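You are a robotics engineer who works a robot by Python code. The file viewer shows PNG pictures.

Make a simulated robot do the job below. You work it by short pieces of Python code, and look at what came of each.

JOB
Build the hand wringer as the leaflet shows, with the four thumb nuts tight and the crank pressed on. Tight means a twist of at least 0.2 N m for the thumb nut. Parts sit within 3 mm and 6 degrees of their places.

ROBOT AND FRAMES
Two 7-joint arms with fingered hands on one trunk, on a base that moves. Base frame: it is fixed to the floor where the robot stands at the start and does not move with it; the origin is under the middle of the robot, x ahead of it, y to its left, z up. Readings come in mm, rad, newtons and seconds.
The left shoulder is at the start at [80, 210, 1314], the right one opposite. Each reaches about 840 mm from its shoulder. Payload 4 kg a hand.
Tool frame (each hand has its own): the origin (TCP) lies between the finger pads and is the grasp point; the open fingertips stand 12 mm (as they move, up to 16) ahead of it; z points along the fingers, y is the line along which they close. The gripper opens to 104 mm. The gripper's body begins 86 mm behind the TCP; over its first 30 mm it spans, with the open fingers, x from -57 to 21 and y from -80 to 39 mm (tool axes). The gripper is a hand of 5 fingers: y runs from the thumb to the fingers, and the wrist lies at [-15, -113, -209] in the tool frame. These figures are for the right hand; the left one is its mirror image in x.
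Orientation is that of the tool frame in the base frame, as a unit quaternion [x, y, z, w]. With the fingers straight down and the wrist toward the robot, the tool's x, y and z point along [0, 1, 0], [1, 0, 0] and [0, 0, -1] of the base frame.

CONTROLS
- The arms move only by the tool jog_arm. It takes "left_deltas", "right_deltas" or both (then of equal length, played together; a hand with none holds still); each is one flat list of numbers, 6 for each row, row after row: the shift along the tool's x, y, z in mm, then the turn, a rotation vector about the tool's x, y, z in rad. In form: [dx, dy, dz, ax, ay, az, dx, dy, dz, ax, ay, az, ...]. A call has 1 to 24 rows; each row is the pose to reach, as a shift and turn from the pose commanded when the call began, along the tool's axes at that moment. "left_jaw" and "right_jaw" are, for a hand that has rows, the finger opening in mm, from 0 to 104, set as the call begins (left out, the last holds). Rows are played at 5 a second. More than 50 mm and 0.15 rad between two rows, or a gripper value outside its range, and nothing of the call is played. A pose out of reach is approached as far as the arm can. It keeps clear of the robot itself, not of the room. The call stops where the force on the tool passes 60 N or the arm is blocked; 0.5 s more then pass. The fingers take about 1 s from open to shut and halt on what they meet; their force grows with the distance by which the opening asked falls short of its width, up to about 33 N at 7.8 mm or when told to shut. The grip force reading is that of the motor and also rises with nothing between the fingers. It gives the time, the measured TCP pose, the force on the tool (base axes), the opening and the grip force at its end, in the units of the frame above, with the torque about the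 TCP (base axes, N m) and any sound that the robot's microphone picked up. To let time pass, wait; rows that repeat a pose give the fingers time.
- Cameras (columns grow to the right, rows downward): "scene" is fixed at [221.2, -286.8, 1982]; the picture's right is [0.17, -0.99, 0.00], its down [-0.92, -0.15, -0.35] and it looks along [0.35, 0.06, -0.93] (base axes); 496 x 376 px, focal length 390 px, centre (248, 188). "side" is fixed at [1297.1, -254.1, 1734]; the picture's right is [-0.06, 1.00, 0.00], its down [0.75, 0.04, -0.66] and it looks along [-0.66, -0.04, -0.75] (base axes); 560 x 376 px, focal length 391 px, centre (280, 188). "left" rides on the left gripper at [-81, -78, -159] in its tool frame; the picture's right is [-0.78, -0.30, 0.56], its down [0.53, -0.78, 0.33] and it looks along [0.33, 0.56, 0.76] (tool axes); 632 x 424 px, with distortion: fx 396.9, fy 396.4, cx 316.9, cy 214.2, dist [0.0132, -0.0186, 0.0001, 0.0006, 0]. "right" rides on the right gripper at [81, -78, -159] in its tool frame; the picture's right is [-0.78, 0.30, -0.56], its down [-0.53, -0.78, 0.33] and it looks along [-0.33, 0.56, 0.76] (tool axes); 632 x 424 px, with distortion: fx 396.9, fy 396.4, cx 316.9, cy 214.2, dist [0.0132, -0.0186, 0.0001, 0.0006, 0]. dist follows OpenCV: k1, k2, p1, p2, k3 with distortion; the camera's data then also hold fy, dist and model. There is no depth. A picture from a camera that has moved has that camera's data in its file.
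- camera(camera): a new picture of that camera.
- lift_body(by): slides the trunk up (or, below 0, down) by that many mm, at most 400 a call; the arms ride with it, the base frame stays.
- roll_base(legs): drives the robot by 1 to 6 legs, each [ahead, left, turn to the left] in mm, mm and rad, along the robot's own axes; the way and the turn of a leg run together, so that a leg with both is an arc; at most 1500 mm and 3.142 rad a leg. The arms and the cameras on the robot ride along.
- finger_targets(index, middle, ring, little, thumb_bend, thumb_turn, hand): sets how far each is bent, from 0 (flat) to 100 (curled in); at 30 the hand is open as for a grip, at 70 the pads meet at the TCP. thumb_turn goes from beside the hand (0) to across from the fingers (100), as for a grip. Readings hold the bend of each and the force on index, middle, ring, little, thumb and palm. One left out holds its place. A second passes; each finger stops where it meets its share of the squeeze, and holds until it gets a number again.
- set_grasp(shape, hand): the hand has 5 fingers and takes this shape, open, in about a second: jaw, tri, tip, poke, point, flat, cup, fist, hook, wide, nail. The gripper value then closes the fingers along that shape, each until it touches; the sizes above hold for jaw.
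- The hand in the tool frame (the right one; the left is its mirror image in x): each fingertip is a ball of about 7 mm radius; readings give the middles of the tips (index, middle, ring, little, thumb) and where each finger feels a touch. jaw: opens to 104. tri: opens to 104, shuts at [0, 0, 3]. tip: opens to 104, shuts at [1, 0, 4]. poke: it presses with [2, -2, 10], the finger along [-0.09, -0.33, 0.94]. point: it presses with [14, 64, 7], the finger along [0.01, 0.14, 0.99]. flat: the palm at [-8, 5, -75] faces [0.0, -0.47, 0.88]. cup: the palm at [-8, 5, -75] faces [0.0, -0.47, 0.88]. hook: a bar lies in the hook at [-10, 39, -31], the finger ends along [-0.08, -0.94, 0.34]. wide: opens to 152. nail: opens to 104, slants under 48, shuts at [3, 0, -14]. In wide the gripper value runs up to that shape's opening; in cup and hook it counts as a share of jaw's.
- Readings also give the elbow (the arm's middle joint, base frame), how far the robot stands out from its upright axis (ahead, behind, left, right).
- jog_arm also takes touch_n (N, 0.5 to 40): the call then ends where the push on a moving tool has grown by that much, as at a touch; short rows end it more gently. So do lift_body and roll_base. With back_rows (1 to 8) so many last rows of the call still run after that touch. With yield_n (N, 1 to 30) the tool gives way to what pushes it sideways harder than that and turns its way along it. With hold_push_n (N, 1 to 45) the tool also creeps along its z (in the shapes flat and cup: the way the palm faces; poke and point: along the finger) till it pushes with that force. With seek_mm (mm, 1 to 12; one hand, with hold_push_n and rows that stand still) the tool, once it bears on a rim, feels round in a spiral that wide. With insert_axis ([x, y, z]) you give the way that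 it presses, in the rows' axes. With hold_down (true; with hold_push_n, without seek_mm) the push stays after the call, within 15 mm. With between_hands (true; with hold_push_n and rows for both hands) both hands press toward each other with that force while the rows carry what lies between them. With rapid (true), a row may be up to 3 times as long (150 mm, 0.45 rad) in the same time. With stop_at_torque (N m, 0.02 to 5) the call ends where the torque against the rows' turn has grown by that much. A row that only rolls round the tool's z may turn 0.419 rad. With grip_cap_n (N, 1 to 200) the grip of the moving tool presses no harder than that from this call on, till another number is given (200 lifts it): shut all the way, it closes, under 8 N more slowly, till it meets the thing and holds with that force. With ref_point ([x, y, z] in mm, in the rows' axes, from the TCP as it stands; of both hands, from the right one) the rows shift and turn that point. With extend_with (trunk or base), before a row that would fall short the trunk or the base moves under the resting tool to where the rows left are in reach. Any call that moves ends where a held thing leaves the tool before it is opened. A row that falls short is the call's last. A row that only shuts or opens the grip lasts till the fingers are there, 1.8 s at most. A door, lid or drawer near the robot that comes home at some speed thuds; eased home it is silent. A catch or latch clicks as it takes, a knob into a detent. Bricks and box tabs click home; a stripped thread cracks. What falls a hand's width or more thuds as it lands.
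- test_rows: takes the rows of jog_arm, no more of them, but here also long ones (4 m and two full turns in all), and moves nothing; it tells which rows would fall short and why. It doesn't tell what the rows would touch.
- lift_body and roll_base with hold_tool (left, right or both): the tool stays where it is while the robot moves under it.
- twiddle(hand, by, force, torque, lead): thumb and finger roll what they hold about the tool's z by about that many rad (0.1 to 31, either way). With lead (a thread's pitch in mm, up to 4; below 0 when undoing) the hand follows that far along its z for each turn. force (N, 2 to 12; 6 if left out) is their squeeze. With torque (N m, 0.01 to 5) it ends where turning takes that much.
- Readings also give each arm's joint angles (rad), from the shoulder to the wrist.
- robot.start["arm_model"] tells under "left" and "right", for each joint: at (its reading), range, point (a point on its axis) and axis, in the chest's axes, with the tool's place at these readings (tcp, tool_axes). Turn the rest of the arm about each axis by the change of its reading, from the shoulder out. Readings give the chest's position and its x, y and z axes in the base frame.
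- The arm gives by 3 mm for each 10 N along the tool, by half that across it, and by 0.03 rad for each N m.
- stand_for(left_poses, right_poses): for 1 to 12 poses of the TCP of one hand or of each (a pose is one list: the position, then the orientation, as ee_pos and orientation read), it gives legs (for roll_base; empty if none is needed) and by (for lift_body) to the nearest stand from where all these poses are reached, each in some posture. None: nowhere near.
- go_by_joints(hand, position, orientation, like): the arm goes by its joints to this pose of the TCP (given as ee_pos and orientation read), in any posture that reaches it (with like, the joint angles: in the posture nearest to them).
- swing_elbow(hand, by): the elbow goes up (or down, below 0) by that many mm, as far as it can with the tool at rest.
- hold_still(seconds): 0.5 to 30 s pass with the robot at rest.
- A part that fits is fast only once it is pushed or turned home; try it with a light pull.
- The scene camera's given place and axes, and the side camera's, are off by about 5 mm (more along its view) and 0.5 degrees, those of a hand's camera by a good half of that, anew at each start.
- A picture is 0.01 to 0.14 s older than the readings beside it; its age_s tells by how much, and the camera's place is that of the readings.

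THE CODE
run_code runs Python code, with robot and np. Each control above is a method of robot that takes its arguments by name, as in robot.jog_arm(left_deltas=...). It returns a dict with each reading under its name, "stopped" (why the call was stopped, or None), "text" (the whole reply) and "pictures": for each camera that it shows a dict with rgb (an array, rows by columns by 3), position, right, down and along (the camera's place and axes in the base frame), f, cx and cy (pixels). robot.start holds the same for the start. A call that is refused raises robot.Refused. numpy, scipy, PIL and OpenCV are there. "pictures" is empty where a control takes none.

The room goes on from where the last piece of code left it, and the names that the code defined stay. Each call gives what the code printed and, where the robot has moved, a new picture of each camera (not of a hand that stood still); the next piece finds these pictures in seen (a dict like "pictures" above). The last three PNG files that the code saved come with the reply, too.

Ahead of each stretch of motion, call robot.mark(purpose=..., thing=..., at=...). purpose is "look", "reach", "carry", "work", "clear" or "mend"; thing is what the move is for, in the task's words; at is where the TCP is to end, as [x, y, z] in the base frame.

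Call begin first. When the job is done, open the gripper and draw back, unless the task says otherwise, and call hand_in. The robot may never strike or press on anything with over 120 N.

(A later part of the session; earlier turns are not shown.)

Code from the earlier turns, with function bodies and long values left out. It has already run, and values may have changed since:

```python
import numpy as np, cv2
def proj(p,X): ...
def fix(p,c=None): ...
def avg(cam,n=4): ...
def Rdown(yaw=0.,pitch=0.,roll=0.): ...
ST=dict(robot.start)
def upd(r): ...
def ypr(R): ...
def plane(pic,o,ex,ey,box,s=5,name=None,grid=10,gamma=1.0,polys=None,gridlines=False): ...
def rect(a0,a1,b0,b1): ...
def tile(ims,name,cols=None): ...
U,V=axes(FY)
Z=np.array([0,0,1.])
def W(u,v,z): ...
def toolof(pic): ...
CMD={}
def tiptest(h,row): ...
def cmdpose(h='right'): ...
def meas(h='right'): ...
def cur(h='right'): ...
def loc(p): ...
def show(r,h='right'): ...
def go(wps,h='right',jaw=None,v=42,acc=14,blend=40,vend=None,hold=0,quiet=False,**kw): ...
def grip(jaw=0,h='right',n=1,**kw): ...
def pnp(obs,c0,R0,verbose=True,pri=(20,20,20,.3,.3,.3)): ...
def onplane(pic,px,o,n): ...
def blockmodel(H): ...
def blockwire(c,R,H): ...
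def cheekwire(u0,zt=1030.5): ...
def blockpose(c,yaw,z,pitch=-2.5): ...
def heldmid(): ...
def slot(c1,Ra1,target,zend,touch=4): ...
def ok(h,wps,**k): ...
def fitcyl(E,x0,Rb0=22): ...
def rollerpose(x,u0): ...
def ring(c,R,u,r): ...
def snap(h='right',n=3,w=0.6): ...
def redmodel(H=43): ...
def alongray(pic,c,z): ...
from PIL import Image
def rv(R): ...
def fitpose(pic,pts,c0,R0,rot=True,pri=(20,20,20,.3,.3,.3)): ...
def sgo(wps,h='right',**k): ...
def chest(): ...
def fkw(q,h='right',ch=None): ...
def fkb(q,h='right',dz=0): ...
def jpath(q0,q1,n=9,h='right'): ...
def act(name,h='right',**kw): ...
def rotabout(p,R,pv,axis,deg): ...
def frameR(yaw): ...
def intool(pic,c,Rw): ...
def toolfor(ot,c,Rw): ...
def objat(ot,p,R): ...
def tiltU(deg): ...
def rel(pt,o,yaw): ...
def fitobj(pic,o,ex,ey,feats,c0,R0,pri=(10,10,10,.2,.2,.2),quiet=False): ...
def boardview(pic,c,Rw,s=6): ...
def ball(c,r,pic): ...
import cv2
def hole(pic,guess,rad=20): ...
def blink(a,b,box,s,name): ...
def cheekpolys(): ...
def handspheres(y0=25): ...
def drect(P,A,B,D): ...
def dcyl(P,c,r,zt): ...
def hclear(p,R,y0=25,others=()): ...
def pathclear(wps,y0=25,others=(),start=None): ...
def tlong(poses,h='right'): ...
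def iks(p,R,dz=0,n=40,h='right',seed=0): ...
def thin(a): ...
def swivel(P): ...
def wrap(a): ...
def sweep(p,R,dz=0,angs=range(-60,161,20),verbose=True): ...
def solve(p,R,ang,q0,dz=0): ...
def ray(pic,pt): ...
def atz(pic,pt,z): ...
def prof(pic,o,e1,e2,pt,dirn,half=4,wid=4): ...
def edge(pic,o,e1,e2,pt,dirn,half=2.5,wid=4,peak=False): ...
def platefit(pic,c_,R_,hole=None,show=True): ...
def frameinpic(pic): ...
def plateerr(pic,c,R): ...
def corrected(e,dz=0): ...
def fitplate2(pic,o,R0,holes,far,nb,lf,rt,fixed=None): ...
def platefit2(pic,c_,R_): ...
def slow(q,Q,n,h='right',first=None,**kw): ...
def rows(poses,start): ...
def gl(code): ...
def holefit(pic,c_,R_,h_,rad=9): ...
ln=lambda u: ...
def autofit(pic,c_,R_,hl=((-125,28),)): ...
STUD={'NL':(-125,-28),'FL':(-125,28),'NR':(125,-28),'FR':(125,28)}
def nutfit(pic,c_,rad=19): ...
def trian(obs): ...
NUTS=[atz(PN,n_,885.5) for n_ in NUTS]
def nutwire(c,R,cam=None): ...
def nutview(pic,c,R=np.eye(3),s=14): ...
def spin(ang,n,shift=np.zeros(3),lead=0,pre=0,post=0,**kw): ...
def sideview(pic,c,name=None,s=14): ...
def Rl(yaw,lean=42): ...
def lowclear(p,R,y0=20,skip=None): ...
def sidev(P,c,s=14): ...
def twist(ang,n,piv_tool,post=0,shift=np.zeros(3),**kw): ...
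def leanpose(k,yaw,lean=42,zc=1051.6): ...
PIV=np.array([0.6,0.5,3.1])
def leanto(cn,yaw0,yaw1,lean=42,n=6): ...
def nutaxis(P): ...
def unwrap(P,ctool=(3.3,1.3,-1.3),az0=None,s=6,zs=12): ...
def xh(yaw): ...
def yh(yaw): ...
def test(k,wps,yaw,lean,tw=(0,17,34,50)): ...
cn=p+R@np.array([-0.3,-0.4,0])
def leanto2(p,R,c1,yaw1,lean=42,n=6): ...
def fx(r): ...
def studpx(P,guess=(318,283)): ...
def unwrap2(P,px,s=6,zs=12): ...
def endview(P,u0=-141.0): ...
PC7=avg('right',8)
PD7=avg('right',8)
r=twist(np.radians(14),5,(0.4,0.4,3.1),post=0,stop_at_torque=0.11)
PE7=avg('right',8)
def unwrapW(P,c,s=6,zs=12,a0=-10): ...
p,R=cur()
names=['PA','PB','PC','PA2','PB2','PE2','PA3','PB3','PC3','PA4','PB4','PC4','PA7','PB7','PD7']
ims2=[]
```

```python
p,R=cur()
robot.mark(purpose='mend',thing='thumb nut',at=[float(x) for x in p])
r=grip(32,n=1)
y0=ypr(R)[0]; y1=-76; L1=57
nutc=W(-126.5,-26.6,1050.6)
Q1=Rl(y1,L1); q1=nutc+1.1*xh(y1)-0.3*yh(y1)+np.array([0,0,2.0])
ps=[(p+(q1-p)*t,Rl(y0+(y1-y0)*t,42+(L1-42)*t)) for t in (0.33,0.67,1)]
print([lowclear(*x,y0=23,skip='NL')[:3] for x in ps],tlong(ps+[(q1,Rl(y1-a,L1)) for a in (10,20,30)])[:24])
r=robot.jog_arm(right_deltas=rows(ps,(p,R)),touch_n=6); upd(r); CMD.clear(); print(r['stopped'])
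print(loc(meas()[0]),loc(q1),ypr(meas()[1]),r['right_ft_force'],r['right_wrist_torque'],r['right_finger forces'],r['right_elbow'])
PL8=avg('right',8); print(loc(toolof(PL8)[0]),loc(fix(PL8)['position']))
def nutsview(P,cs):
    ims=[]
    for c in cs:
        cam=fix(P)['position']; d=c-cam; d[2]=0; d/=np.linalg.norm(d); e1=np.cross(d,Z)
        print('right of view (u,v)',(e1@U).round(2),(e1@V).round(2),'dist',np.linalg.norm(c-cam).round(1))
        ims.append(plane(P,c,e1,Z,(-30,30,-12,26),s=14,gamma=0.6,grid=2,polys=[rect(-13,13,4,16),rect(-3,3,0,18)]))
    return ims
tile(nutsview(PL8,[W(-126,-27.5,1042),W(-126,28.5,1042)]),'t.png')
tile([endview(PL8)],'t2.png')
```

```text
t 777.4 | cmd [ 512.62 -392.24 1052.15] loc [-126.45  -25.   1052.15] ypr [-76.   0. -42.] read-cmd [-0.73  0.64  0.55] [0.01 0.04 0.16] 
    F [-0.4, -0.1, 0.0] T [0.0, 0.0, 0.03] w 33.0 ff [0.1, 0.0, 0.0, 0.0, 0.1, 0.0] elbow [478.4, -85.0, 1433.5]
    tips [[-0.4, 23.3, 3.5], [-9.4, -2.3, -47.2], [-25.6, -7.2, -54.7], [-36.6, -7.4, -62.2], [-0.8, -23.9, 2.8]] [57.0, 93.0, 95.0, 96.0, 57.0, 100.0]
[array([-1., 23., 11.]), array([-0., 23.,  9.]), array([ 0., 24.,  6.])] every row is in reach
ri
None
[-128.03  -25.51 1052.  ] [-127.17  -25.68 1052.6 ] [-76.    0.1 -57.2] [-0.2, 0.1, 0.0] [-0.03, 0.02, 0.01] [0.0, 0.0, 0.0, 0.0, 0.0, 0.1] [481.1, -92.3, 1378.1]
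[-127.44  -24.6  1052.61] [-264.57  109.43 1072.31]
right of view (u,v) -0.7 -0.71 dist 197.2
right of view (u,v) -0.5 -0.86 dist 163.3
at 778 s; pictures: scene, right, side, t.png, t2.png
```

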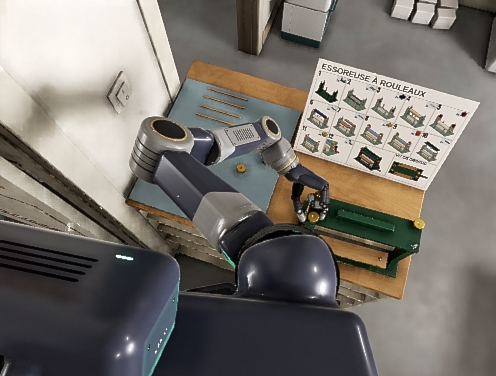

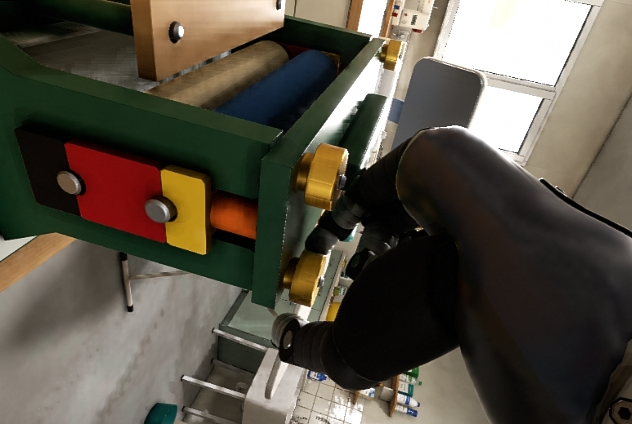

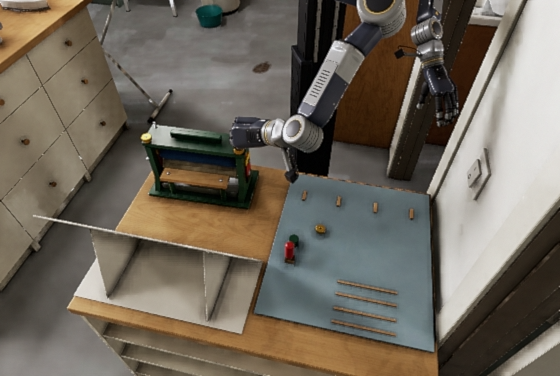

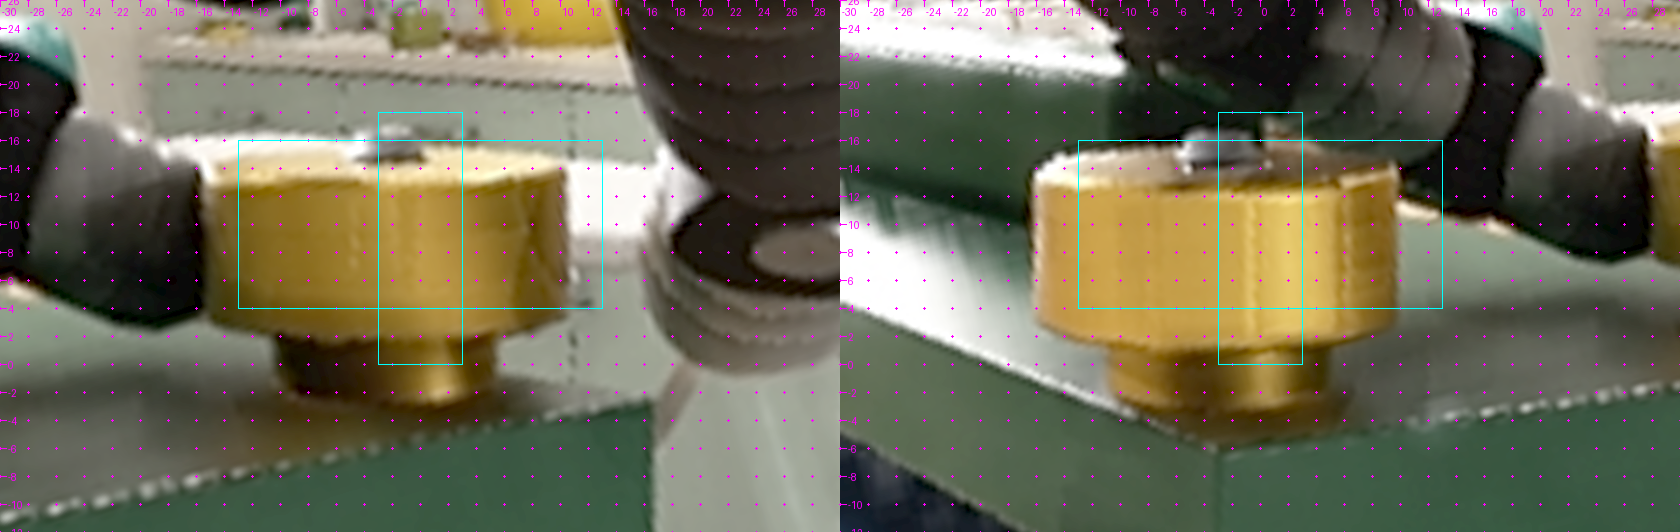

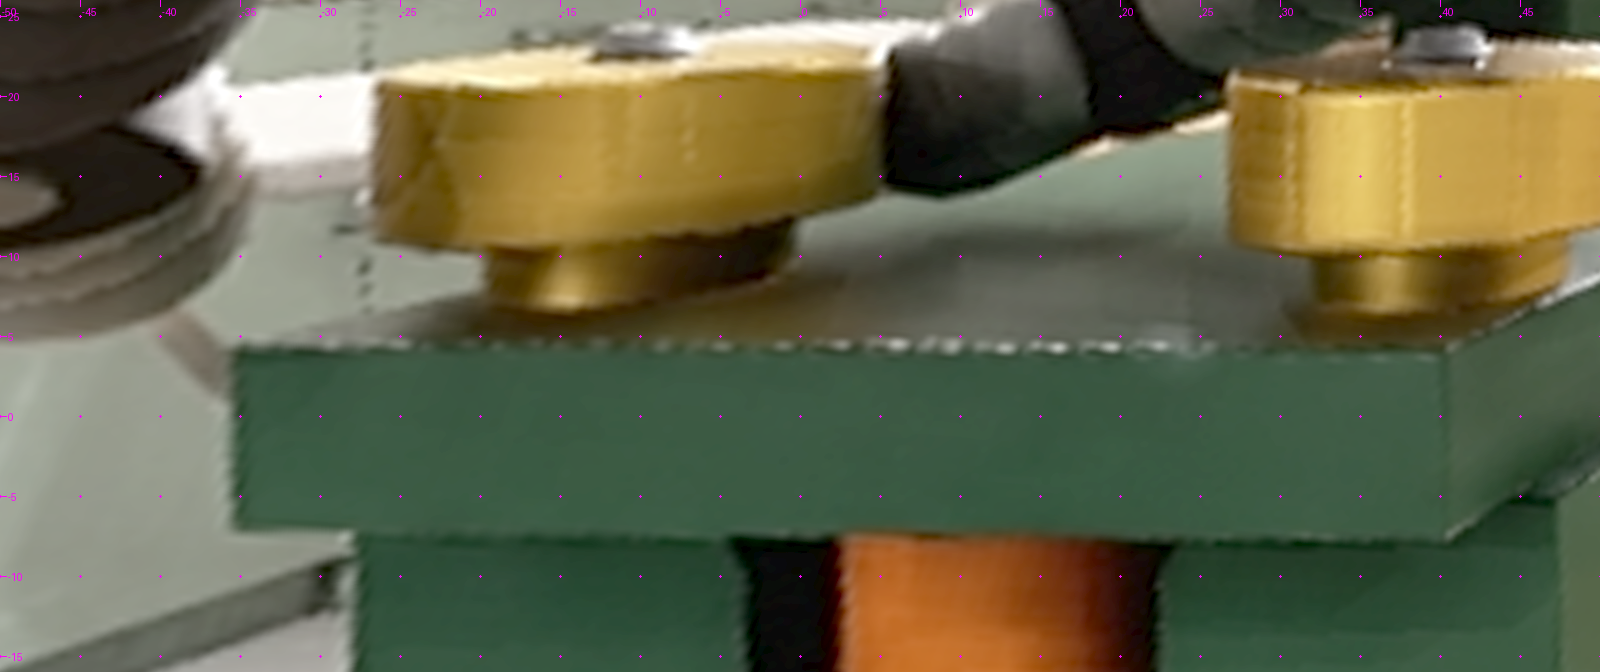

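```python
p,R=cur()
q=p+1.5*yh(-76)
robot.mark(purpose='work',thing='thumb nut',at=[float(x) for x in q])
r=robot.jog_arm(right_deltas=rows([(q,R)]*3,(p,R)),right_jaw=0); upd(r); CMD.clear()
print(r['right_finger forces'],r['right_ft_force'],r['right_wrist_torque'],r['right_touch'],r['right_fingertips'][0],r['right_fingertips'][4],r['right_grip_width'],r['right_gripper_force'],fx(r))
PA8=avg('right',4)
if abs(fx(r)[0])<2.5:
    r=twist(np.radians(14),6,(0.8,0.4,2.5),post=0,stop_at_torque=0.3)
    print(r['right_touch'],fx(r),loc(cur()[0]))
    PB8=avg('right',4)
    Image.fromarray(np.vstack([unwrapW(P,W(-125.0,-25.0,1056.6),a0=-50) for P in (PL8,PA8,PB8)])).save('t2.png')
```

```text
[25.4, 0.0, 0.0, 0.0, 26.2, 0.0] [-1.5, 0.3, 0.2] [-0.04, 0.0, 0.08] [[0.2, 13.3, 2.9], None, None, None, [1.2, -11.9, 2.0]] [-0.2, 17.3, 3.3] [-0.9, -17.1, 1.4] 22.0 33.2 (np.float64(-1.4), np.float64(-0.7))
t 781.3 stopped: None []
pos [-126.21  -28.22 1052.9 ] [-90.4  -0.7 -57.1] F [-6.2, 0.8, 0.2] T [-0.08, 0.01, 0.13] w 18.3 [25.5, 0.0, 0.0, 0.0, 29.2, 0.0] [0.7, 15.7, 2.4] [-0.8, -15.7, 2.2]
[[1.2, 13.1, 2.2], None, None, None, [0.1, -13.0, 1.3]] (np.float64(-6.2), np.float64(-0.8)) [-125.57  -25.05 1052.69]
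at 781 s; pictures: scene, right, side, t2.png
```

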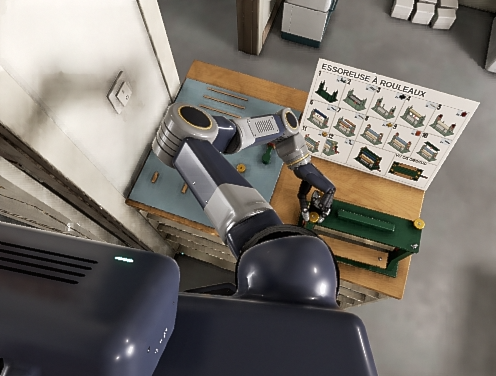

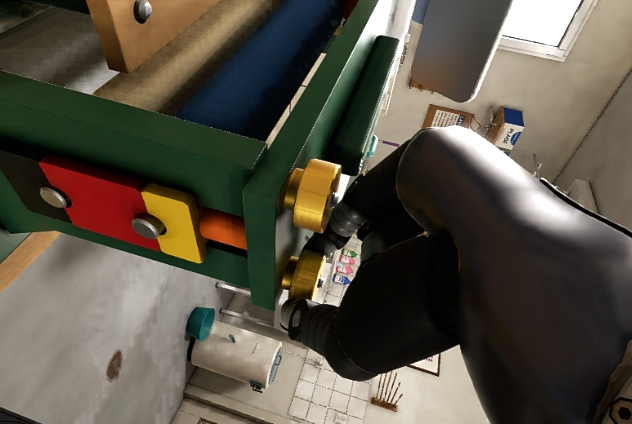

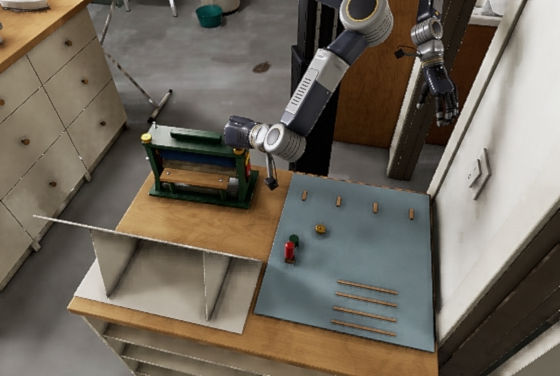

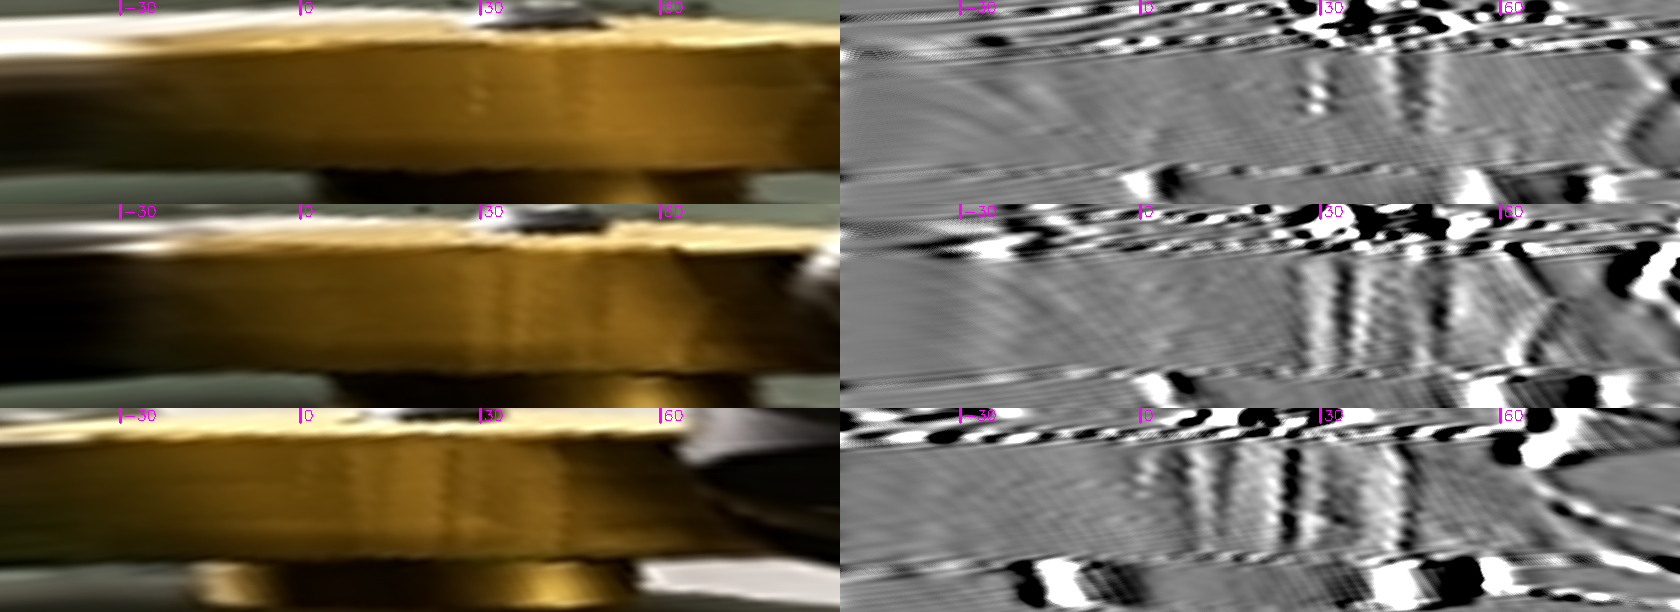

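```python
p,R=cur()
robot.mark(purpose='mend',thing='thumb nut',at=[float(x) for x in p])
r=grip(31,n=1)
y0=ypr(R)[0]; y1=-72; L1=55
q1=W(-125.77,-25.15,1052.6)+0.9*xh(y1)
ps=[(p+(q1-p)*t,Rl(y0+(y1-y0)*t,57+(L1-57)*t)) for t in (0.33,0.67,1)]
print([lowclear(*x,y0=22,skip='NL')[:3] for x in ps])
r=robot.jog_arm(right_deltas=rows(ps,(p,R)),touch_n=6); upd(r); CMD.clear(); print(r['stopped'])
print(loc(meas()[0]),loc(q1),ypr(meas()[1]),r['right_ft_force'],r['right_wrist_torque'],r['right_finger forces'],r['right_elbow'])
PL9=avg('right',10); print(loc(toolof(PL9)[0]),loc(fix(PL9)['position']))
tile(nutsview(PL9,[W(-126,-27.5,1042),W(-126,28.5,1042)]),'t.png')
tile([endview(PL9)],'t2.png')
Image.fromarray(np.vstack([unwrapW(P,W(-125.0,-25.0,1056.6),a0=-30) for P in (PL8,PL9)])).save('t3.png')
```

```text
t 783.5 | cmd [ 512.47 -393.1  1052.69] loc [-125.57  -25.05 1052.69] ypr [-89.9   0.1 -57. ] read-cmd [-3.07 -0.3  -1.09] [-0.7   0.25  0.21] 
    F [0.5, -0.1, -0.6] T [-0.02, 0.01, 0.02] w 29.7 ff [0.0, 0.1, 0.0, 0.0, 0.1, 0.0] elbow [510.7, -121.7, 1378.5]
    tips [[0.0, 21.9, 4.0], [-8.3, -3.7, -48.3], [-24.6, -7.1, -58.7], [-37.2, -7.9, -64.5], [0.0, -23.0, 3.1]] [57.0, 94.0, 97.0, 99.0, 58.0, 100.0]
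[array([ 0., 19., 12.]), array([-0., 22.,  8.]), array([-0., 25.,  5.])]
None
[-126.23  -25.41 1051.  ] [-126.15  -24.33 1052.6 ] [-72.1  -0.1 -55.3] [-0.2, 0.0, 0.4] [-0.03, 0.0, -0.02] [0.0, 0.0, 0.0, 0.0, 0.0, 0.1] [461.1, -77.1, 1374.5]
[-125.14  -25.31 1052.34] [-270.98   98.23 1077.31]
right of view (u,v) -0.66 -0.76 dist 195.1
right of view (u,v) -0.43 -0.9 dist 164.7
at 784 s; pictures: scene, right, side, t.png, t2.png, t3.png
```

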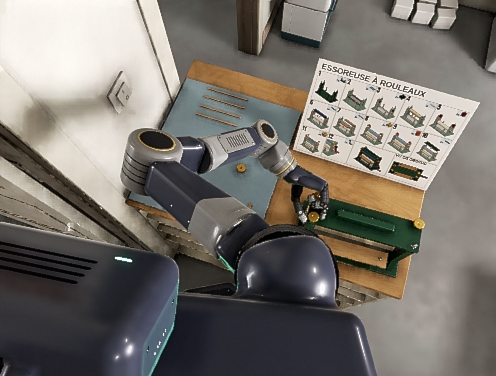

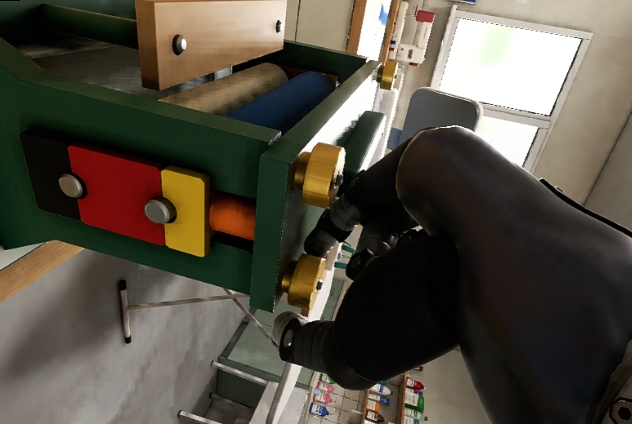

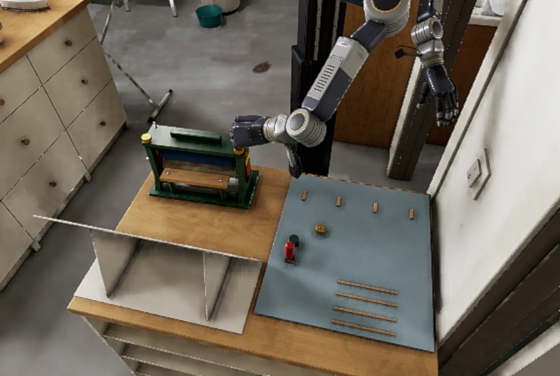

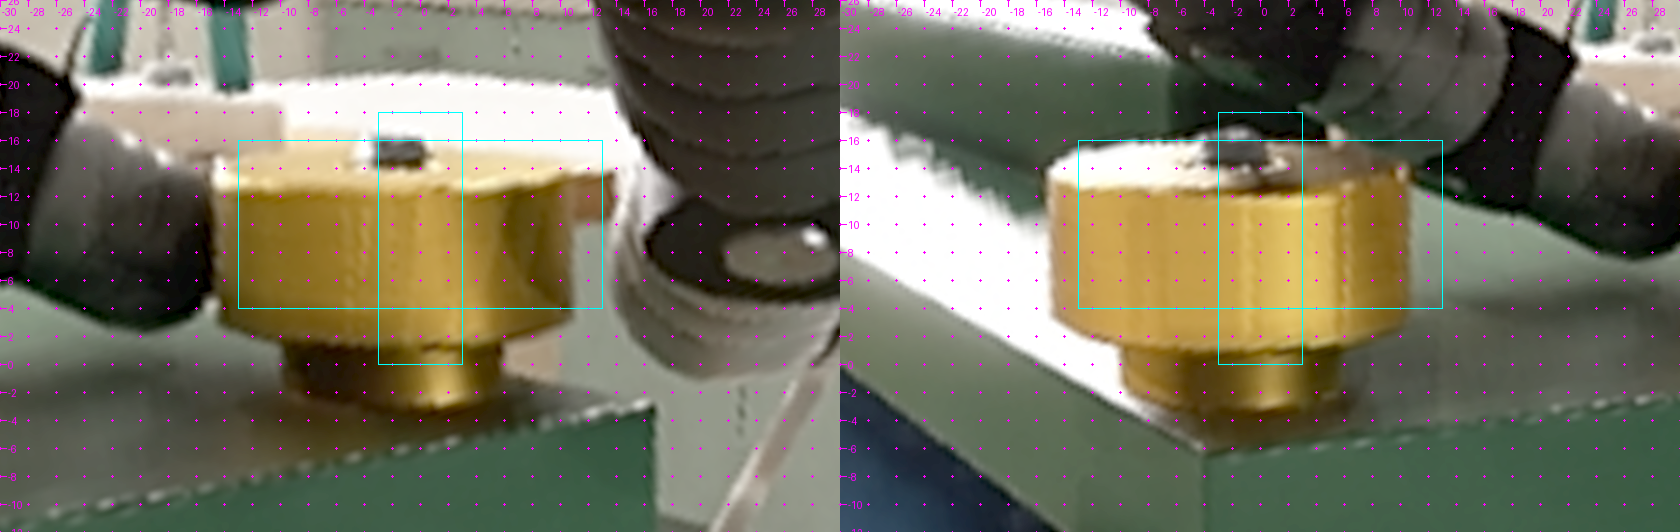

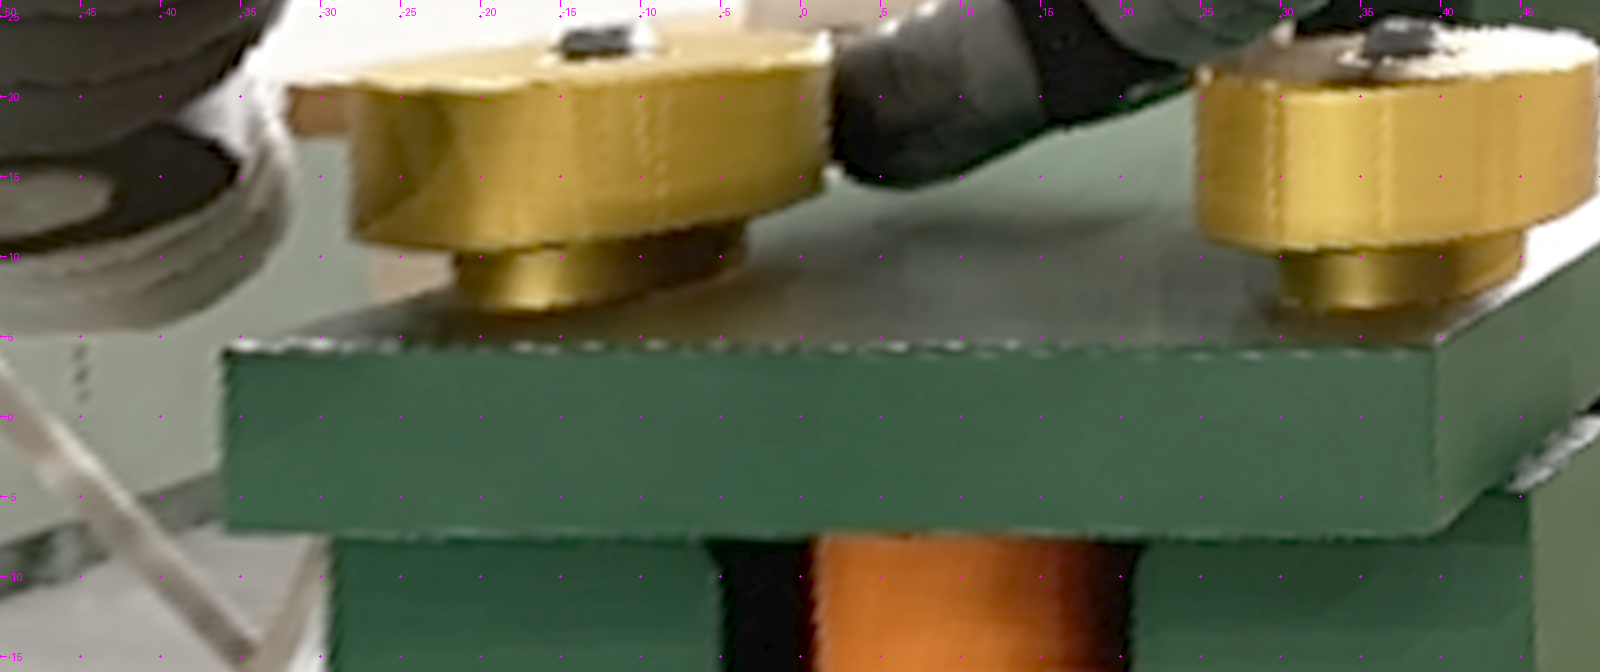

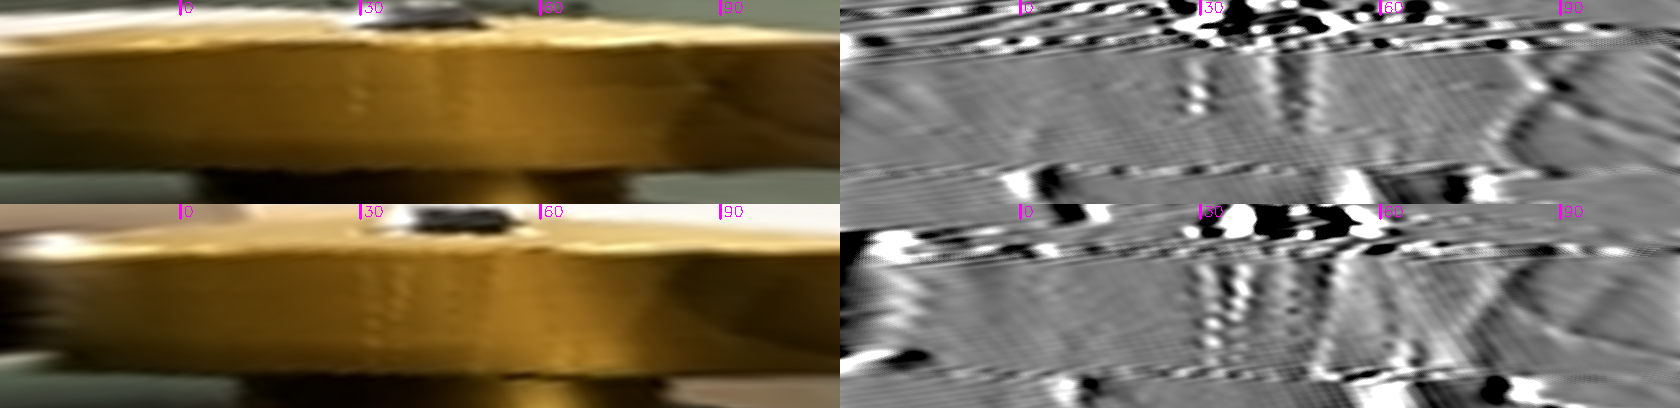

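```python
p,R=cur()
q=p+1.2*xh(-72)-0.4*yh(-72)
robot.mark(purpose='work',thing='thumb nut',at=[float(x) for x in q])
r=robot.jog_arm(right_deltas=rows([(q,R)]*3,(p,R)),right_jaw=0); upd(r); CMD.clear()
print(r['right_finger forces'],r['right_ft_force'],r['right_wrist_torque'],r['right_touch'],r['right_fingertips'][0],r['right_fingertips'][4],r['right_grip_width'],r['right_gripper_force'],fx(r),loc(meas()[0]))
best=-1
for i in range(8):
    r=twist(np.radians(2.5),1,(0.8,0.0,2.8),post=0)
    T=r['right_wrist_torque'][2]; f=fx(r); print('   step',i,T,f)
    if T>=0.27 or abs(f[0])>4.5 or T<best-0.07: break
    best=max(best,T)
PB9=avg('right',6)
```

```text
[28.5, 0.1, 0.0, 0.0, 29.1, 0.1] [-1.9, 0.6, -0.5] [-0.04, 0.01, 0.06] [[-0.2, 12.8, 3.5], None, None, None, [-0.3, -12.1, 2.8]] [0.1, 15.5, 4.0] [-0.3, -16.9, 2.9] 19.3 32.6 (np.float64(-1.6), np.float64(-1.1)) [-126.08  -23.27 1053.1 ]
t 786.1 stopped: None []
pos [-126.31  -23.   1053.1 ] [-74.5  -0.2 -55.3] F [-2.1, -1.3, 0.1] T [-0.06, -0.03, 0.11] w 16.5 [29.7, 0.0, 0.0, 0.1, 29.0, 0.0] [0.1, 15.5, 4.0] [-0.3, -16.9, 2.9]
   step 0 0.11 (np.float64(-2.4), np.float64(0.7))
t 786.7 stopped: None []
pos [-125.94  -22.75 1053.1 ] [-76.1   0.5 -55.3] F [-2.5, -0.2, -0.5] T [-0.06, -0.02, 0.15] w 16.9 [29.4, 0.1, 0.1, 0.0, 29.7, 0.0] [0.1, 15.5, 4.0] [-1.7, -16.6, 1.7]
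   step 1 0.15 (np.float64(-2.5), np.float64(-0.4))
t 787.2 stopped: None []
pos [-125.85  -22.64 1051.7 ] [-79.2  -0.2 -55.3] F [-2.0, -0.4, 0.0] T [-0.09, -0.03, 0.21] w 16.8 [30.4, 0.0, 0.0, 0.1, 30.6, 0.0] [0.1, 15.5, 4.0] [-1.7, -16.6, 1.7]
   step 2 0.21 (np.float64(-2.0), np.float64(0.0))
t 787.9 stopped: None []
pos [-125.55  -22.61 1051.7 ] [-81.6  -0.  -54.9] F [-1.1, -0.8, 0.3] T [-0.09, -0.06, 0.27] w 16.5 [31.4, 0.1, 0.1, 0.0, 30.9, 0.0] [0.1, 15.5, 4.0] [-1.7, -16.6, 1.7]
   step 3 0.27 (np.float64(-1.2), np.float64(0.6))
at 788 s; pictures: scene, right, side
```

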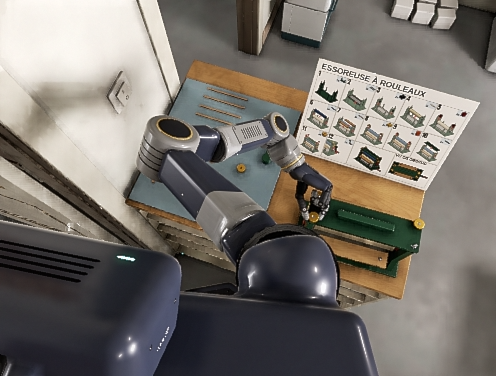

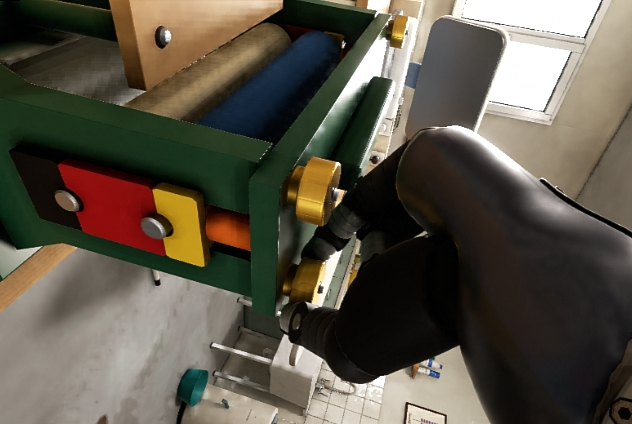

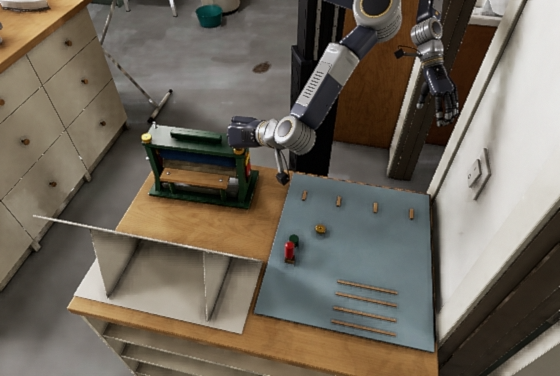

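```python
print(ST['right_joint angles'],robot.start['arm_model']['right']['range'])
n1=np.array([NUTS[1][0],NUTS[1][1],926.])
sweep(n1+np.array([0,0,60.]),Rdown(5.5));
```

```text
[-0.454, 1.339, 2.236, 1.349, 0.506, 1.279, -2.105] [[-1.8675, 1.8675], [-1.15192, 2.16421], [-2.56563, 2.56563], [0.03491, 2.56563], [-2.86234, 2.86234], [-2.00713, 2.00713], [-3.00197, 3.00197]]
-60 [-1.14  0.78  1.82  1.62 -0.45 -0.85 -0.53] 0.73 1
-40 [-1.2   0.53  1.63  1.62 -0.39 -0.95 -0.23] 0.66 1
-20 [-1.15  0.28  1.34  1.62 -0.31 -1.04  0.05] 0.72 1
0 [-0.06  0.1   0.02  1.62 -0.2  -1.1   0.33] 0.9 6
20 [ 1.06  0.28 -1.33  1.62 -0.08 -1.14  0.61] 0.81 1
40 [ 1.12  0.53 -1.63  1.62  0.05 -1.14  0.89] 0.75 1
60 [ 1.06  0.78 -1.82  1.62  0.17 -1.12  1.16] 0.75 3
80 [ 0.95  1.02 -1.99  1.62  0.28 -1.06  1.44] 0.57 3
100 [ 0.81  1.24 -2.18  1.62  0.37 -0.98  1.72] 0.39 3
120 [ 0.65  1.43 -2.38  1.62  0.44 -0.88  2.01] 0.19 3
140 [ 0.44  1.58 -2.61  1.62  0.47 -0.76  2.32] -0.04 3
160 [ 0.21  1.68 -2.87  1.62  0.44 -0.65  2.67] -0.3 3
at 788 s; pictures: none, as the robot has not moved
```

```python
p,R=cur(); print(ypr(R))
up=(p+np.array([0,0,50.]),Rl(-80,48))
Rp=Rdown(5.5)
wps=[up,(np.array([620,-280,1100.]),Rdown(-35,0,-15)),(n1+np.array([-6,-6,90.]),Rdown(0)),(n1,Rp)]
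u,v=STUD['NR']
for yaw in (55,40,25,10):
  for lean in (50,):
    ps=wps+[(n1-[0,0,42],Rp),(n1+[0,0,40],Rp),(np.array([600,-290,1100.]),Rdown(10)),(W(0,-28,1112),Rdown(yaw*.7)),(W(u,v,1100),Rdown(yaw)),(W(u,v,1055),Rdown(yaw))]+[leanpose('NR',yaw,l) for l in (15,30,lean)]+[leanpose('NR',yaw-a,lean) for a in (15,30,45,60)]
    print(yaw,lean,tlong(ps)[:200].replace('\n',' '),[int(lowclear(*leanpose('NR',yaw-a,lean),y0=19,skip='NR')[1:].min()) for a in (0,15,30,45,60)])
q0=np.array(ST['right_joint angles'])
qa=solve(up[0],up[1],swivel(fkb(q0,'right')[2]),q0); print(qa.round(2))
hov=(n1+np.array([0,0,70.]),Rp)
for sw in (10,30):
    qb=solve(hov[0],hov[1],sw,np.array([0.7,0.2,-0.8,1.6,-0.1,-1.1,0.5])); print(sw,qb.round(2)); jpath(qa,qb)
```

```text
[-82.  -0. -55.]
55 50 right hand would fall short: row 7, 8, 9, 10, 11, 12, 13, 14, 15, 16, 17 (row 7: joint 5, 7 at its end (1 is at the shoulder); short by 182.0 mm and 0.087 rad; another posture of the arm reaches the l [22, 16, 11, 12, 12]
40 50 right hand would fall short: row 7, 8, 9, 10, 11, 12, 13, 14, 15, 16, 17 (row 7: joint 5, 7 at its end (1 is at the shoulder); short by 182.0 mm and 0.087 rad; another posture of the arm reaches the l [16, 11, 12, 12, 6]
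25 50 right hand would fall short: row 7, 8, 9, 10, 11, 12, 13, 14, 15, 16, 17 (row 7: joint 5, 7 at its end (1 is at the shoulder); short by 182.0 mm and 0.087 rad; another posture of the arm reaches the l [11, 12, 12, 6, 3]
10 50 right hand would fall short: row 7, 8, 9, 10, 11, 12, 13, 14, 15, 16, 17 (row 7: joint 5, 7 at its end (1 is at the shoulder); short by 182.0 mm and 0.087 rad; another posture of the arm reaches the l [12, 12, 6, 3, 3]
[-0.54  1.5   2.17  1.58  0.52  1.17 -2.17]
10 [ 0.8   0.17 -0.96  1.65 -0.13 -1.16  0.46]
0.0 [ 514. -393. 1103.] [-80.  -0. -48.] elbow [ 466.  -75. 1421.] cam [ 671. -286. 1149.]
0.12 [ 615. -566. 1210.] [-99.  -36.6 -16.9] elbow [ 497. -111. 1365.] cam [ 739. -426. 1264.]
0.25 [ 688. -647. 1379.] [-88.3 -63.1   6.5] elbow [ 514. -158. 1310.] cam [ 763. -467. 1390.]
0.38 [ 762. -613. 1515.] [-63.2 -86.5   9.4] elbow [ 513. -210. 1261.] cam [ 770. -426. 1461.]
0.5 [ 843. -506. 1545.] [-38.2 -92.9  -3.4] elbow [ 495. -262. 1218.] cam [ 768. -351. 1454.]
0.62 [ 900. -388. 1455.] [-15.2 -78.4 -15. ] elbow [ 462. -307. 1184.] cam [ 752. -279. 1391.]
0.75 [ 895. -296. 1291.] [  3.3 -51.8 -14.7] elbow [ 417. -338. 1159.] cam [ 717. -219. 1306.]
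0.88 [ 815. -231. 1120.] [  9.9 -24.6  -6.4] elbow [ 368. -354. 1142.] cam [ 664. -163. 1222.]
1.0 [ 683. -178.  996.] [5.5 0.  0. ] elbow [ 320. -352. 1133.] cam [ 597. -105. 1155.]
30 [ 1.11  0.41 -1.49  1.65 -0.   -1.18  0.74]
0.0 [ 514. -393. 1103.] [-80.  -0. -48.] elbow [ 466.  -75. 1421.] cam [ 671. -286. 1149.]
0.12 [ 625. -579. 1236.] [-101.   -37.1  -10.4] elbow [ 506. -117. 1373.] cam [ 747. -442. 1300.]
0.25 [ 685. -659. 1448.] [-87.5 -67.1  18.3] elbow [ 531. -173. 1325.] cam [ 758. -479. 1464.]
0.38 [ 744. -599. 1619.] [-55.6 -98.2  19.2] elbow [ 537. -235. 1281.] cam [ 751. -416. 1551.]
0.5 [ 824. -458. 1657.] [ -29.  -105.5    0.2] elbow [ 525. -297. 1243.] cam [ 747. -323. 1540.]
0.62 [ 893. -323. 1548.] [ -6.1 -86.9 -14.7] elbow [ 495. -350. 1212.] cam [ 737. -245. 1461.]
0.75 [ 899. -239. 1350.] [ 11.5 -55.8 -13.8] elbow [ 454. -390. 1188.] cam [ 710. -191. 1355.]
0.88 [ 822. -199. 1145.] [ 14.3 -25.8  -4.5] elbow [ 408. -412. 1170.] cam [ 664. -147. 1247.]
1.0 [ 683. -178.  996.] [ 5.5 -0.  -0. ] elbow [ 364. -416. 1156.] cam [ 597. -105. 1155.]
at 788 s; pictures: scene, side
```

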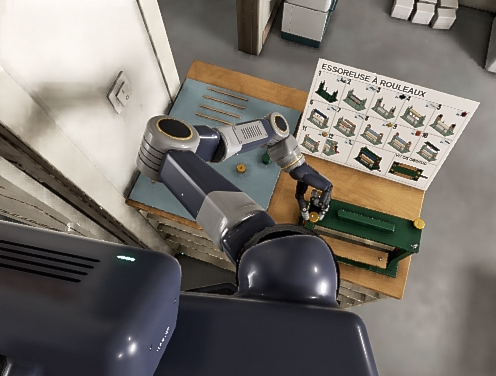

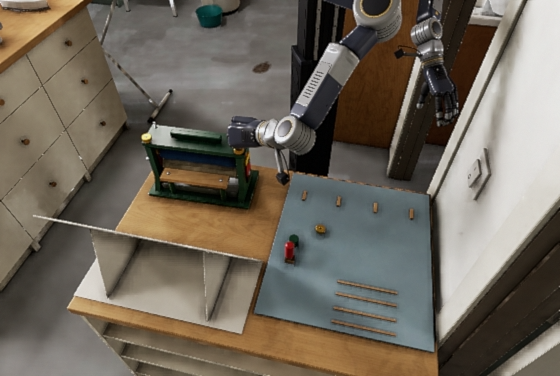

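```python
def tail(yaw,lean=50,pick=5.5):
    Rp=Rdown(pick); u,v=STUD['NR']
    return [(n1,Rp),(n1-[0,0,42],Rp),(n1+[0,0,40],Rp),(np.array([600,-290,1100.]),Rdown(10)),(W(0,-28,1112),Rdown(yaw*.7)),(W(u,v,1100),Rdown(yaw)),(W(u,v,1055),Rdown(yaw))]+[leanpose('NR',yaw,l) for l in (15,30,lean)]+[leanpose('NR',yaw-a,lean) for a in (15,30,45,60)]
cands={
'A':[(p+[0,0,50.],Rl(-78,50)),(p+[10,20,55.],Rl(-10,42)),(np.array([600,-290,1090.]),Rdown(5,0,-10)),(n1+[-6,-6,90.],Rdown(5))],
'B':[(p+[0,0,50.],Rl(-78,50)),(np.array([560,-320,1100.]),Rl(-10,42)),(n1+[-20,-20,110.],Rdown(5,0,-10))],
'C':[(p+[0,0,50.],Rl(-78,50)),(np.array([600,-270,1090.]),Rl(0,45)),(n1+[-6,-6,90.],Rdown(5,0,-10))],
'D':[(p+[0,0,50.],Rl(-78,50)),(np.array([560,-320,1100.]),Rl(10,50)),(n1+[-20,-20,110.],Rdown(10,0,-15))],
'E':[(p+[0,0,50.],Rl(-78,50)),(p+[10,20,55.],Rl(-25,42)),(np.array([600,-290,1090.]),Rdown(5,0,-10)),(n1+[-6,-6,90.],Rdown(5))],
}
for k,w in cands.items():
    for yaw in (45,20):
        print(k,yaw,tlong(w+tail(yaw))[:170].replace('\n',' '))
```

```text
A 45 right hand would fall short: row 13, 14 (row 13: joint 6, 7 at its end (1 is at the shoulder); short by 2.0 mm and 0.07 rad; another posture of the arm reaches the last p
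A 20 every row is in reach right fingertips at the last pose, as now bent (base frame): [[491.0, -653.0, 1052.0], [505.0, -608.0, 1099.0], [500.0, -611.0, 1116.0], [497.0, -61
B 45 right hand would fall short: row 12, 13 (row 12: joint 6, 7 at its end (1 is at the shoulder); short by 2.0 mm and 0.07 rad; another posture of the arm reaches the last p
B 20 every row is in reach right fingertips at the last pose, as now bent (base frame): [[491.0, -653.0, 1052.0], [505.0, -608.0, 1099.0], [500.0, -611.0, 1116.0], [497.0, -61
C 45 right hand would fall short: row 12, 13 (row 12: joint 6, 7 at its end (1 is at the shoulder); short by 2.0 mm and 0.07 rad; another posture of the arm reaches the last p
C 20 every row is in reach right fingertips at the last pose, as now bent (base frame): [[491.0, -653.0, 1052.0], [505.0, -608.0, 1099.0], [500.0, -611.0, 1116.0], [497.0, -61
D 45 right hand would fall short: row 12, 13 (row 12: joint 6, 7 at its end (1 is at the shoulder); short by 2.0 mm and 0.07 rad; another posture of the arm reaches the last p
D 20 every row is in reach right fingertips at the last pose, as now bent (base frame): [[491.0, -653.0, 1052.0], [505.0, -608.0, 1099.0], [500.0, -611.0, 1116.0], [497.0, -61
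E 45 right hand would fall short: row 13, 14 (row 13: joint 6, 7 at its end (1 is at the shoulder); short by 2.0 mm and 0.07 rad; another posture of the arm reaches the last p
E 20 every row is in reach right fingertips at the last pose, as now bent (base frame): [[491.0, -653.0, 1052.0], [505.0, -608.0, 1099.0], [500.0, -611.0, 1116.0], [497.0, -61
at 788 s; pictures: scene, side
```

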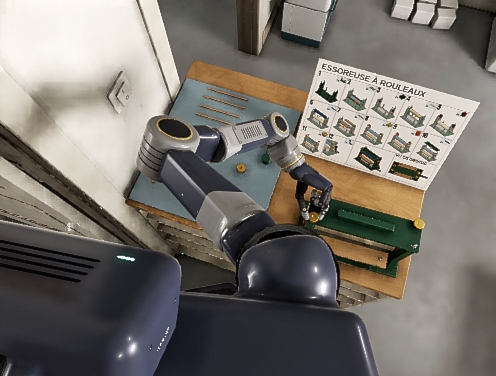

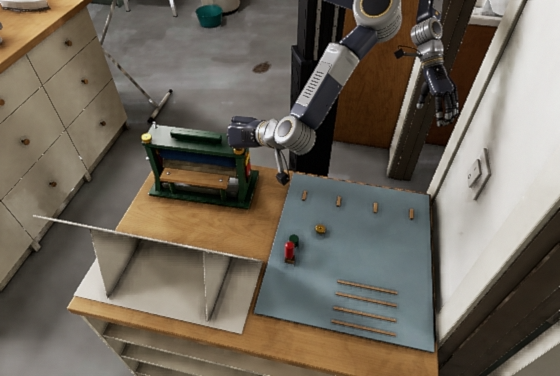

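```python
p,R=cur()
wps=[(p+[0,0,50.],Rl(-78,50)),(p+[22,8,58.],Rl(-14,42)),(p+[45,35,58.],Rl(-4,26))]
print(ok('right',wps))
robot.mark(purpose='clear',thing='thumb nut',at=[float(x) for x in wps[0][0]])
r=grip(32,n=1); print(r['right_finger forces'],r['right_wrist_torque'],r['right_ft_force'],r['right_grip_width'])
r=sgo(wps)
q0=np.array(ST['right_joint angles']); print(q0,ST['right_elbow'])
hov=(n1+np.array([0,0,50.]),Rdown(5.5))
for sw,g in ((0,[-0.06,0.1,0.02,1.6,-0.2,-1.1,0.33]),(-8,[-0.7,0.15,0.8,1.6,-0.2,-1.1,0.2]),(10,[0.8,0.17,-0.96,1.65,-0.13,-1.16,0.46])):
    qb=solve(hov[0],hov[1],sw,np.array(g)); print(sw,qb.round(2)); jpath(q0,qb)
```

```text
(14, 'every row is in reach')
t 789.2 | cmd [ 514.41 -392.55 1052.6 ] loc [-126.34  -23.19 1052.6 ] ypr [-82.  -0. -55.] read-cmd [ 0.29  0.35 -0.2 ] [-0.12 -0.01 -0.04] 
    F [0.4, -0.3, -0.1] T [0.02, 0.03, 0.01] w 34.1 ff [0.0, 0.0, 0.1, 0.0, 0.0, 0.1] elbow [486.0, -98.7, 1374.6]
    tips [[-0.8, 23.6, 3.4], [-9.1, -3.3, -47.3], [-24.8, -5.8, -57.4], [-37.1, -7.8, -65.1], [-0.4, -23.7, 3.0]] [57.0, 94.0, 97.0, 99.0, 57.0, 100.0]
[0.0, 0.0, 0.1, 0.0, 0.0, 0.1] [0.02, 0.03, 0.01] [0.4, -0.3, -0.1] 34.1
t 792.5 | cmd [ 559.41 -357.55 1110.6 ] loc [-166.32   17.45 1110.6 ] ypr [ -4.  -0. -26.] read-cmd [ 0.79 -0.55 -0.4 ] [-0.    0.18 -0.28] 
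    F [-0.2, 0.1, 0.4] T [-0.03, -0.01, -0.04] w 34.1 ff [0.0, 0.0, 0.0, 0.1, 0.1, 0.0] elbow [400.6, -49.8, 1502.8]
[-0.79  1.75  2.43  2.3   0.15 -0.48 -2.37] [400.6, -49.8, 1502.8]
0 [-0.06  0.09  0.03  1.59 -0.2  -1.07  0.33]
0.0 [ 556. -358. 1111.] [ -4.4  -0.1 -26.1] elbow [ 399.  -47. 1500.] cam [ 489. -210. 1219.]
0.12 [ 645. -432. 1174.] [-23.3 -22.2 -22.6] elbow [ 424.  -50. 1434.] cam [ 571. -269. 1252.]
0.25 [ 717. -472. 1257.] [-29.7 -39.4 -16.2] elbow [ 442.  -67. 1367.] cam [ 625. -307. 1305.]
0.38 [ 774. -464. 1330.] [-25.8 -50.2 -11.9] elbow [ 449.  -99. 1303.] cam [ 657. -310. 1354.]
0.5 [ 819. -413. 1359.] [-16.1 -53.1 -10.7] elbow [ 444. -141. 1245.] cam [ 675. -282. 1377.]
0.62 [ 845. -339. 1328.] [ -4.8 -47.6 -10.1] elbow [ 425. -188. 1197.] cam [ 683. -236. 1363.]
0.75 [ 839. -266. 1238.] [  4.1 -35.2  -7.4] elbow [ 393. -236. 1162.] cam [ 678. -186. 1312.]
0.88 [ 787. -210. 1110.] [  7.8 -18.6  -3.1] elbow [ 349. -280. 1140.] cam [ 652. -140. 1232.]
1.0 [ 683. -178.  976.] [ 5.5  0.  -0. ] elbow [ 298. -316. 1131.] cam [ 597. -105. 1135.]
-8 [-0.85  0.14  0.91  1.59 -0.24 -1.05  0.22]
0.0 [ 556. -358. 1111.] [ -4.4  -0.1 -26.1] elbow [ 399.  -47. 1500.] cam [ 489. -210. 1219.]
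0.12 [ 626. -384. 1136.] [-14.6 -15.  -22.4] elbow [ 398.  -38. 1438.] cam [ 545. -233. 1228.]
0.25 [ 691. -388. 1167.] [-17.1 -26.2 -16.4] elbow [ 392.  -42. 1374.] cam [ 589. -244. 1248.]
0.38 [ 744. -366. 1194.] [-13.5 -32.7 -10.6] elbow [ 381.  -58. 1313.] cam [ 620. -237. 1269.]
0.5 [ 780. -321. 1203.] [ -6.4 -34.4  -5.8] elbow [ 366.  -86. 1258.] cam [ 637. -215. 1281.]
0.62 [ 794. -264. 1184.] [  1.2 -31.1  -2. ] elbow [ 349. -125. 1210.] cam [ 643. -183. 1277.]
0.75 [ 782. -212. 1135.] [  6.5 -23.4   0.9] elbow [ 329. -173. 1172.] cam [ 639. -148. 1251.]
0.88 [ 744. -179. 1062.] [  7.9 -12.3   2.2] elbow [ 308. -227. 1146.] cam [ 624. -119. 1204.]
1.0 [ 683. -178.  976.] [ 5.5 -0.   0. ] elbow [ 287. -286. 1133.] cam [ 597. -105. 1135.]
10 [ 0.85  0.16 -1.01  1.59 -0.14 -1.09  0.47]
0.0 [ 556. -358. 1111.] [ -4.4  -0.1 -26.1] elbow [ 399.  -47. 1500.] cam [ 489. -210. 1219.]
0.12 [ 657. -486. 1225.] [-33.3 -30.7 -21.5] elbow [ 452.  -66. 1434.] cam [ 595. -312. 1285.]
0.25 [ 709. -561. 1375.] [-43.4 -54.9 -13.8] elbow [ 494. -108. 1367.] cam [ 640. -378. 1383.]
0.38 [ 747. -550. 1498.] [-39.3 -70.7 -12.8] elbow [ 515. -167. 1303.] cam [ 658. -381. 1459.]
0.5 [ 799. -477. 1533.] [-27.8 -74.  -18.6] elbow [ 510. -232. 1246.] cam [ 676. -337. 1478.]
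0.62 [ 850. -390. 1461.] [-12.3 -62.7 -23.6] elbow [ 480. -292. 1201.] cam [ 693. -278. 1432.]
0.75 [ 861. -317. 1306.] [  1.9 -42.  -20.8] elbow [ 431. -335. 1167.] cam [ 693. -223. 1339.]
0.88 [ 803. -254. 1124.] [  8.1 -20.2 -11. ] elbow [ 373. -356. 1145.] cam [ 662. -170. 1229.]
1.0 [ 683. -178.  976.] [ 5.5 -0.  -0. ] elbow [ 315. -352. 1134.] cam [ 597. -105. 1135.]
at 792 s; pictures: scene, right, side
```

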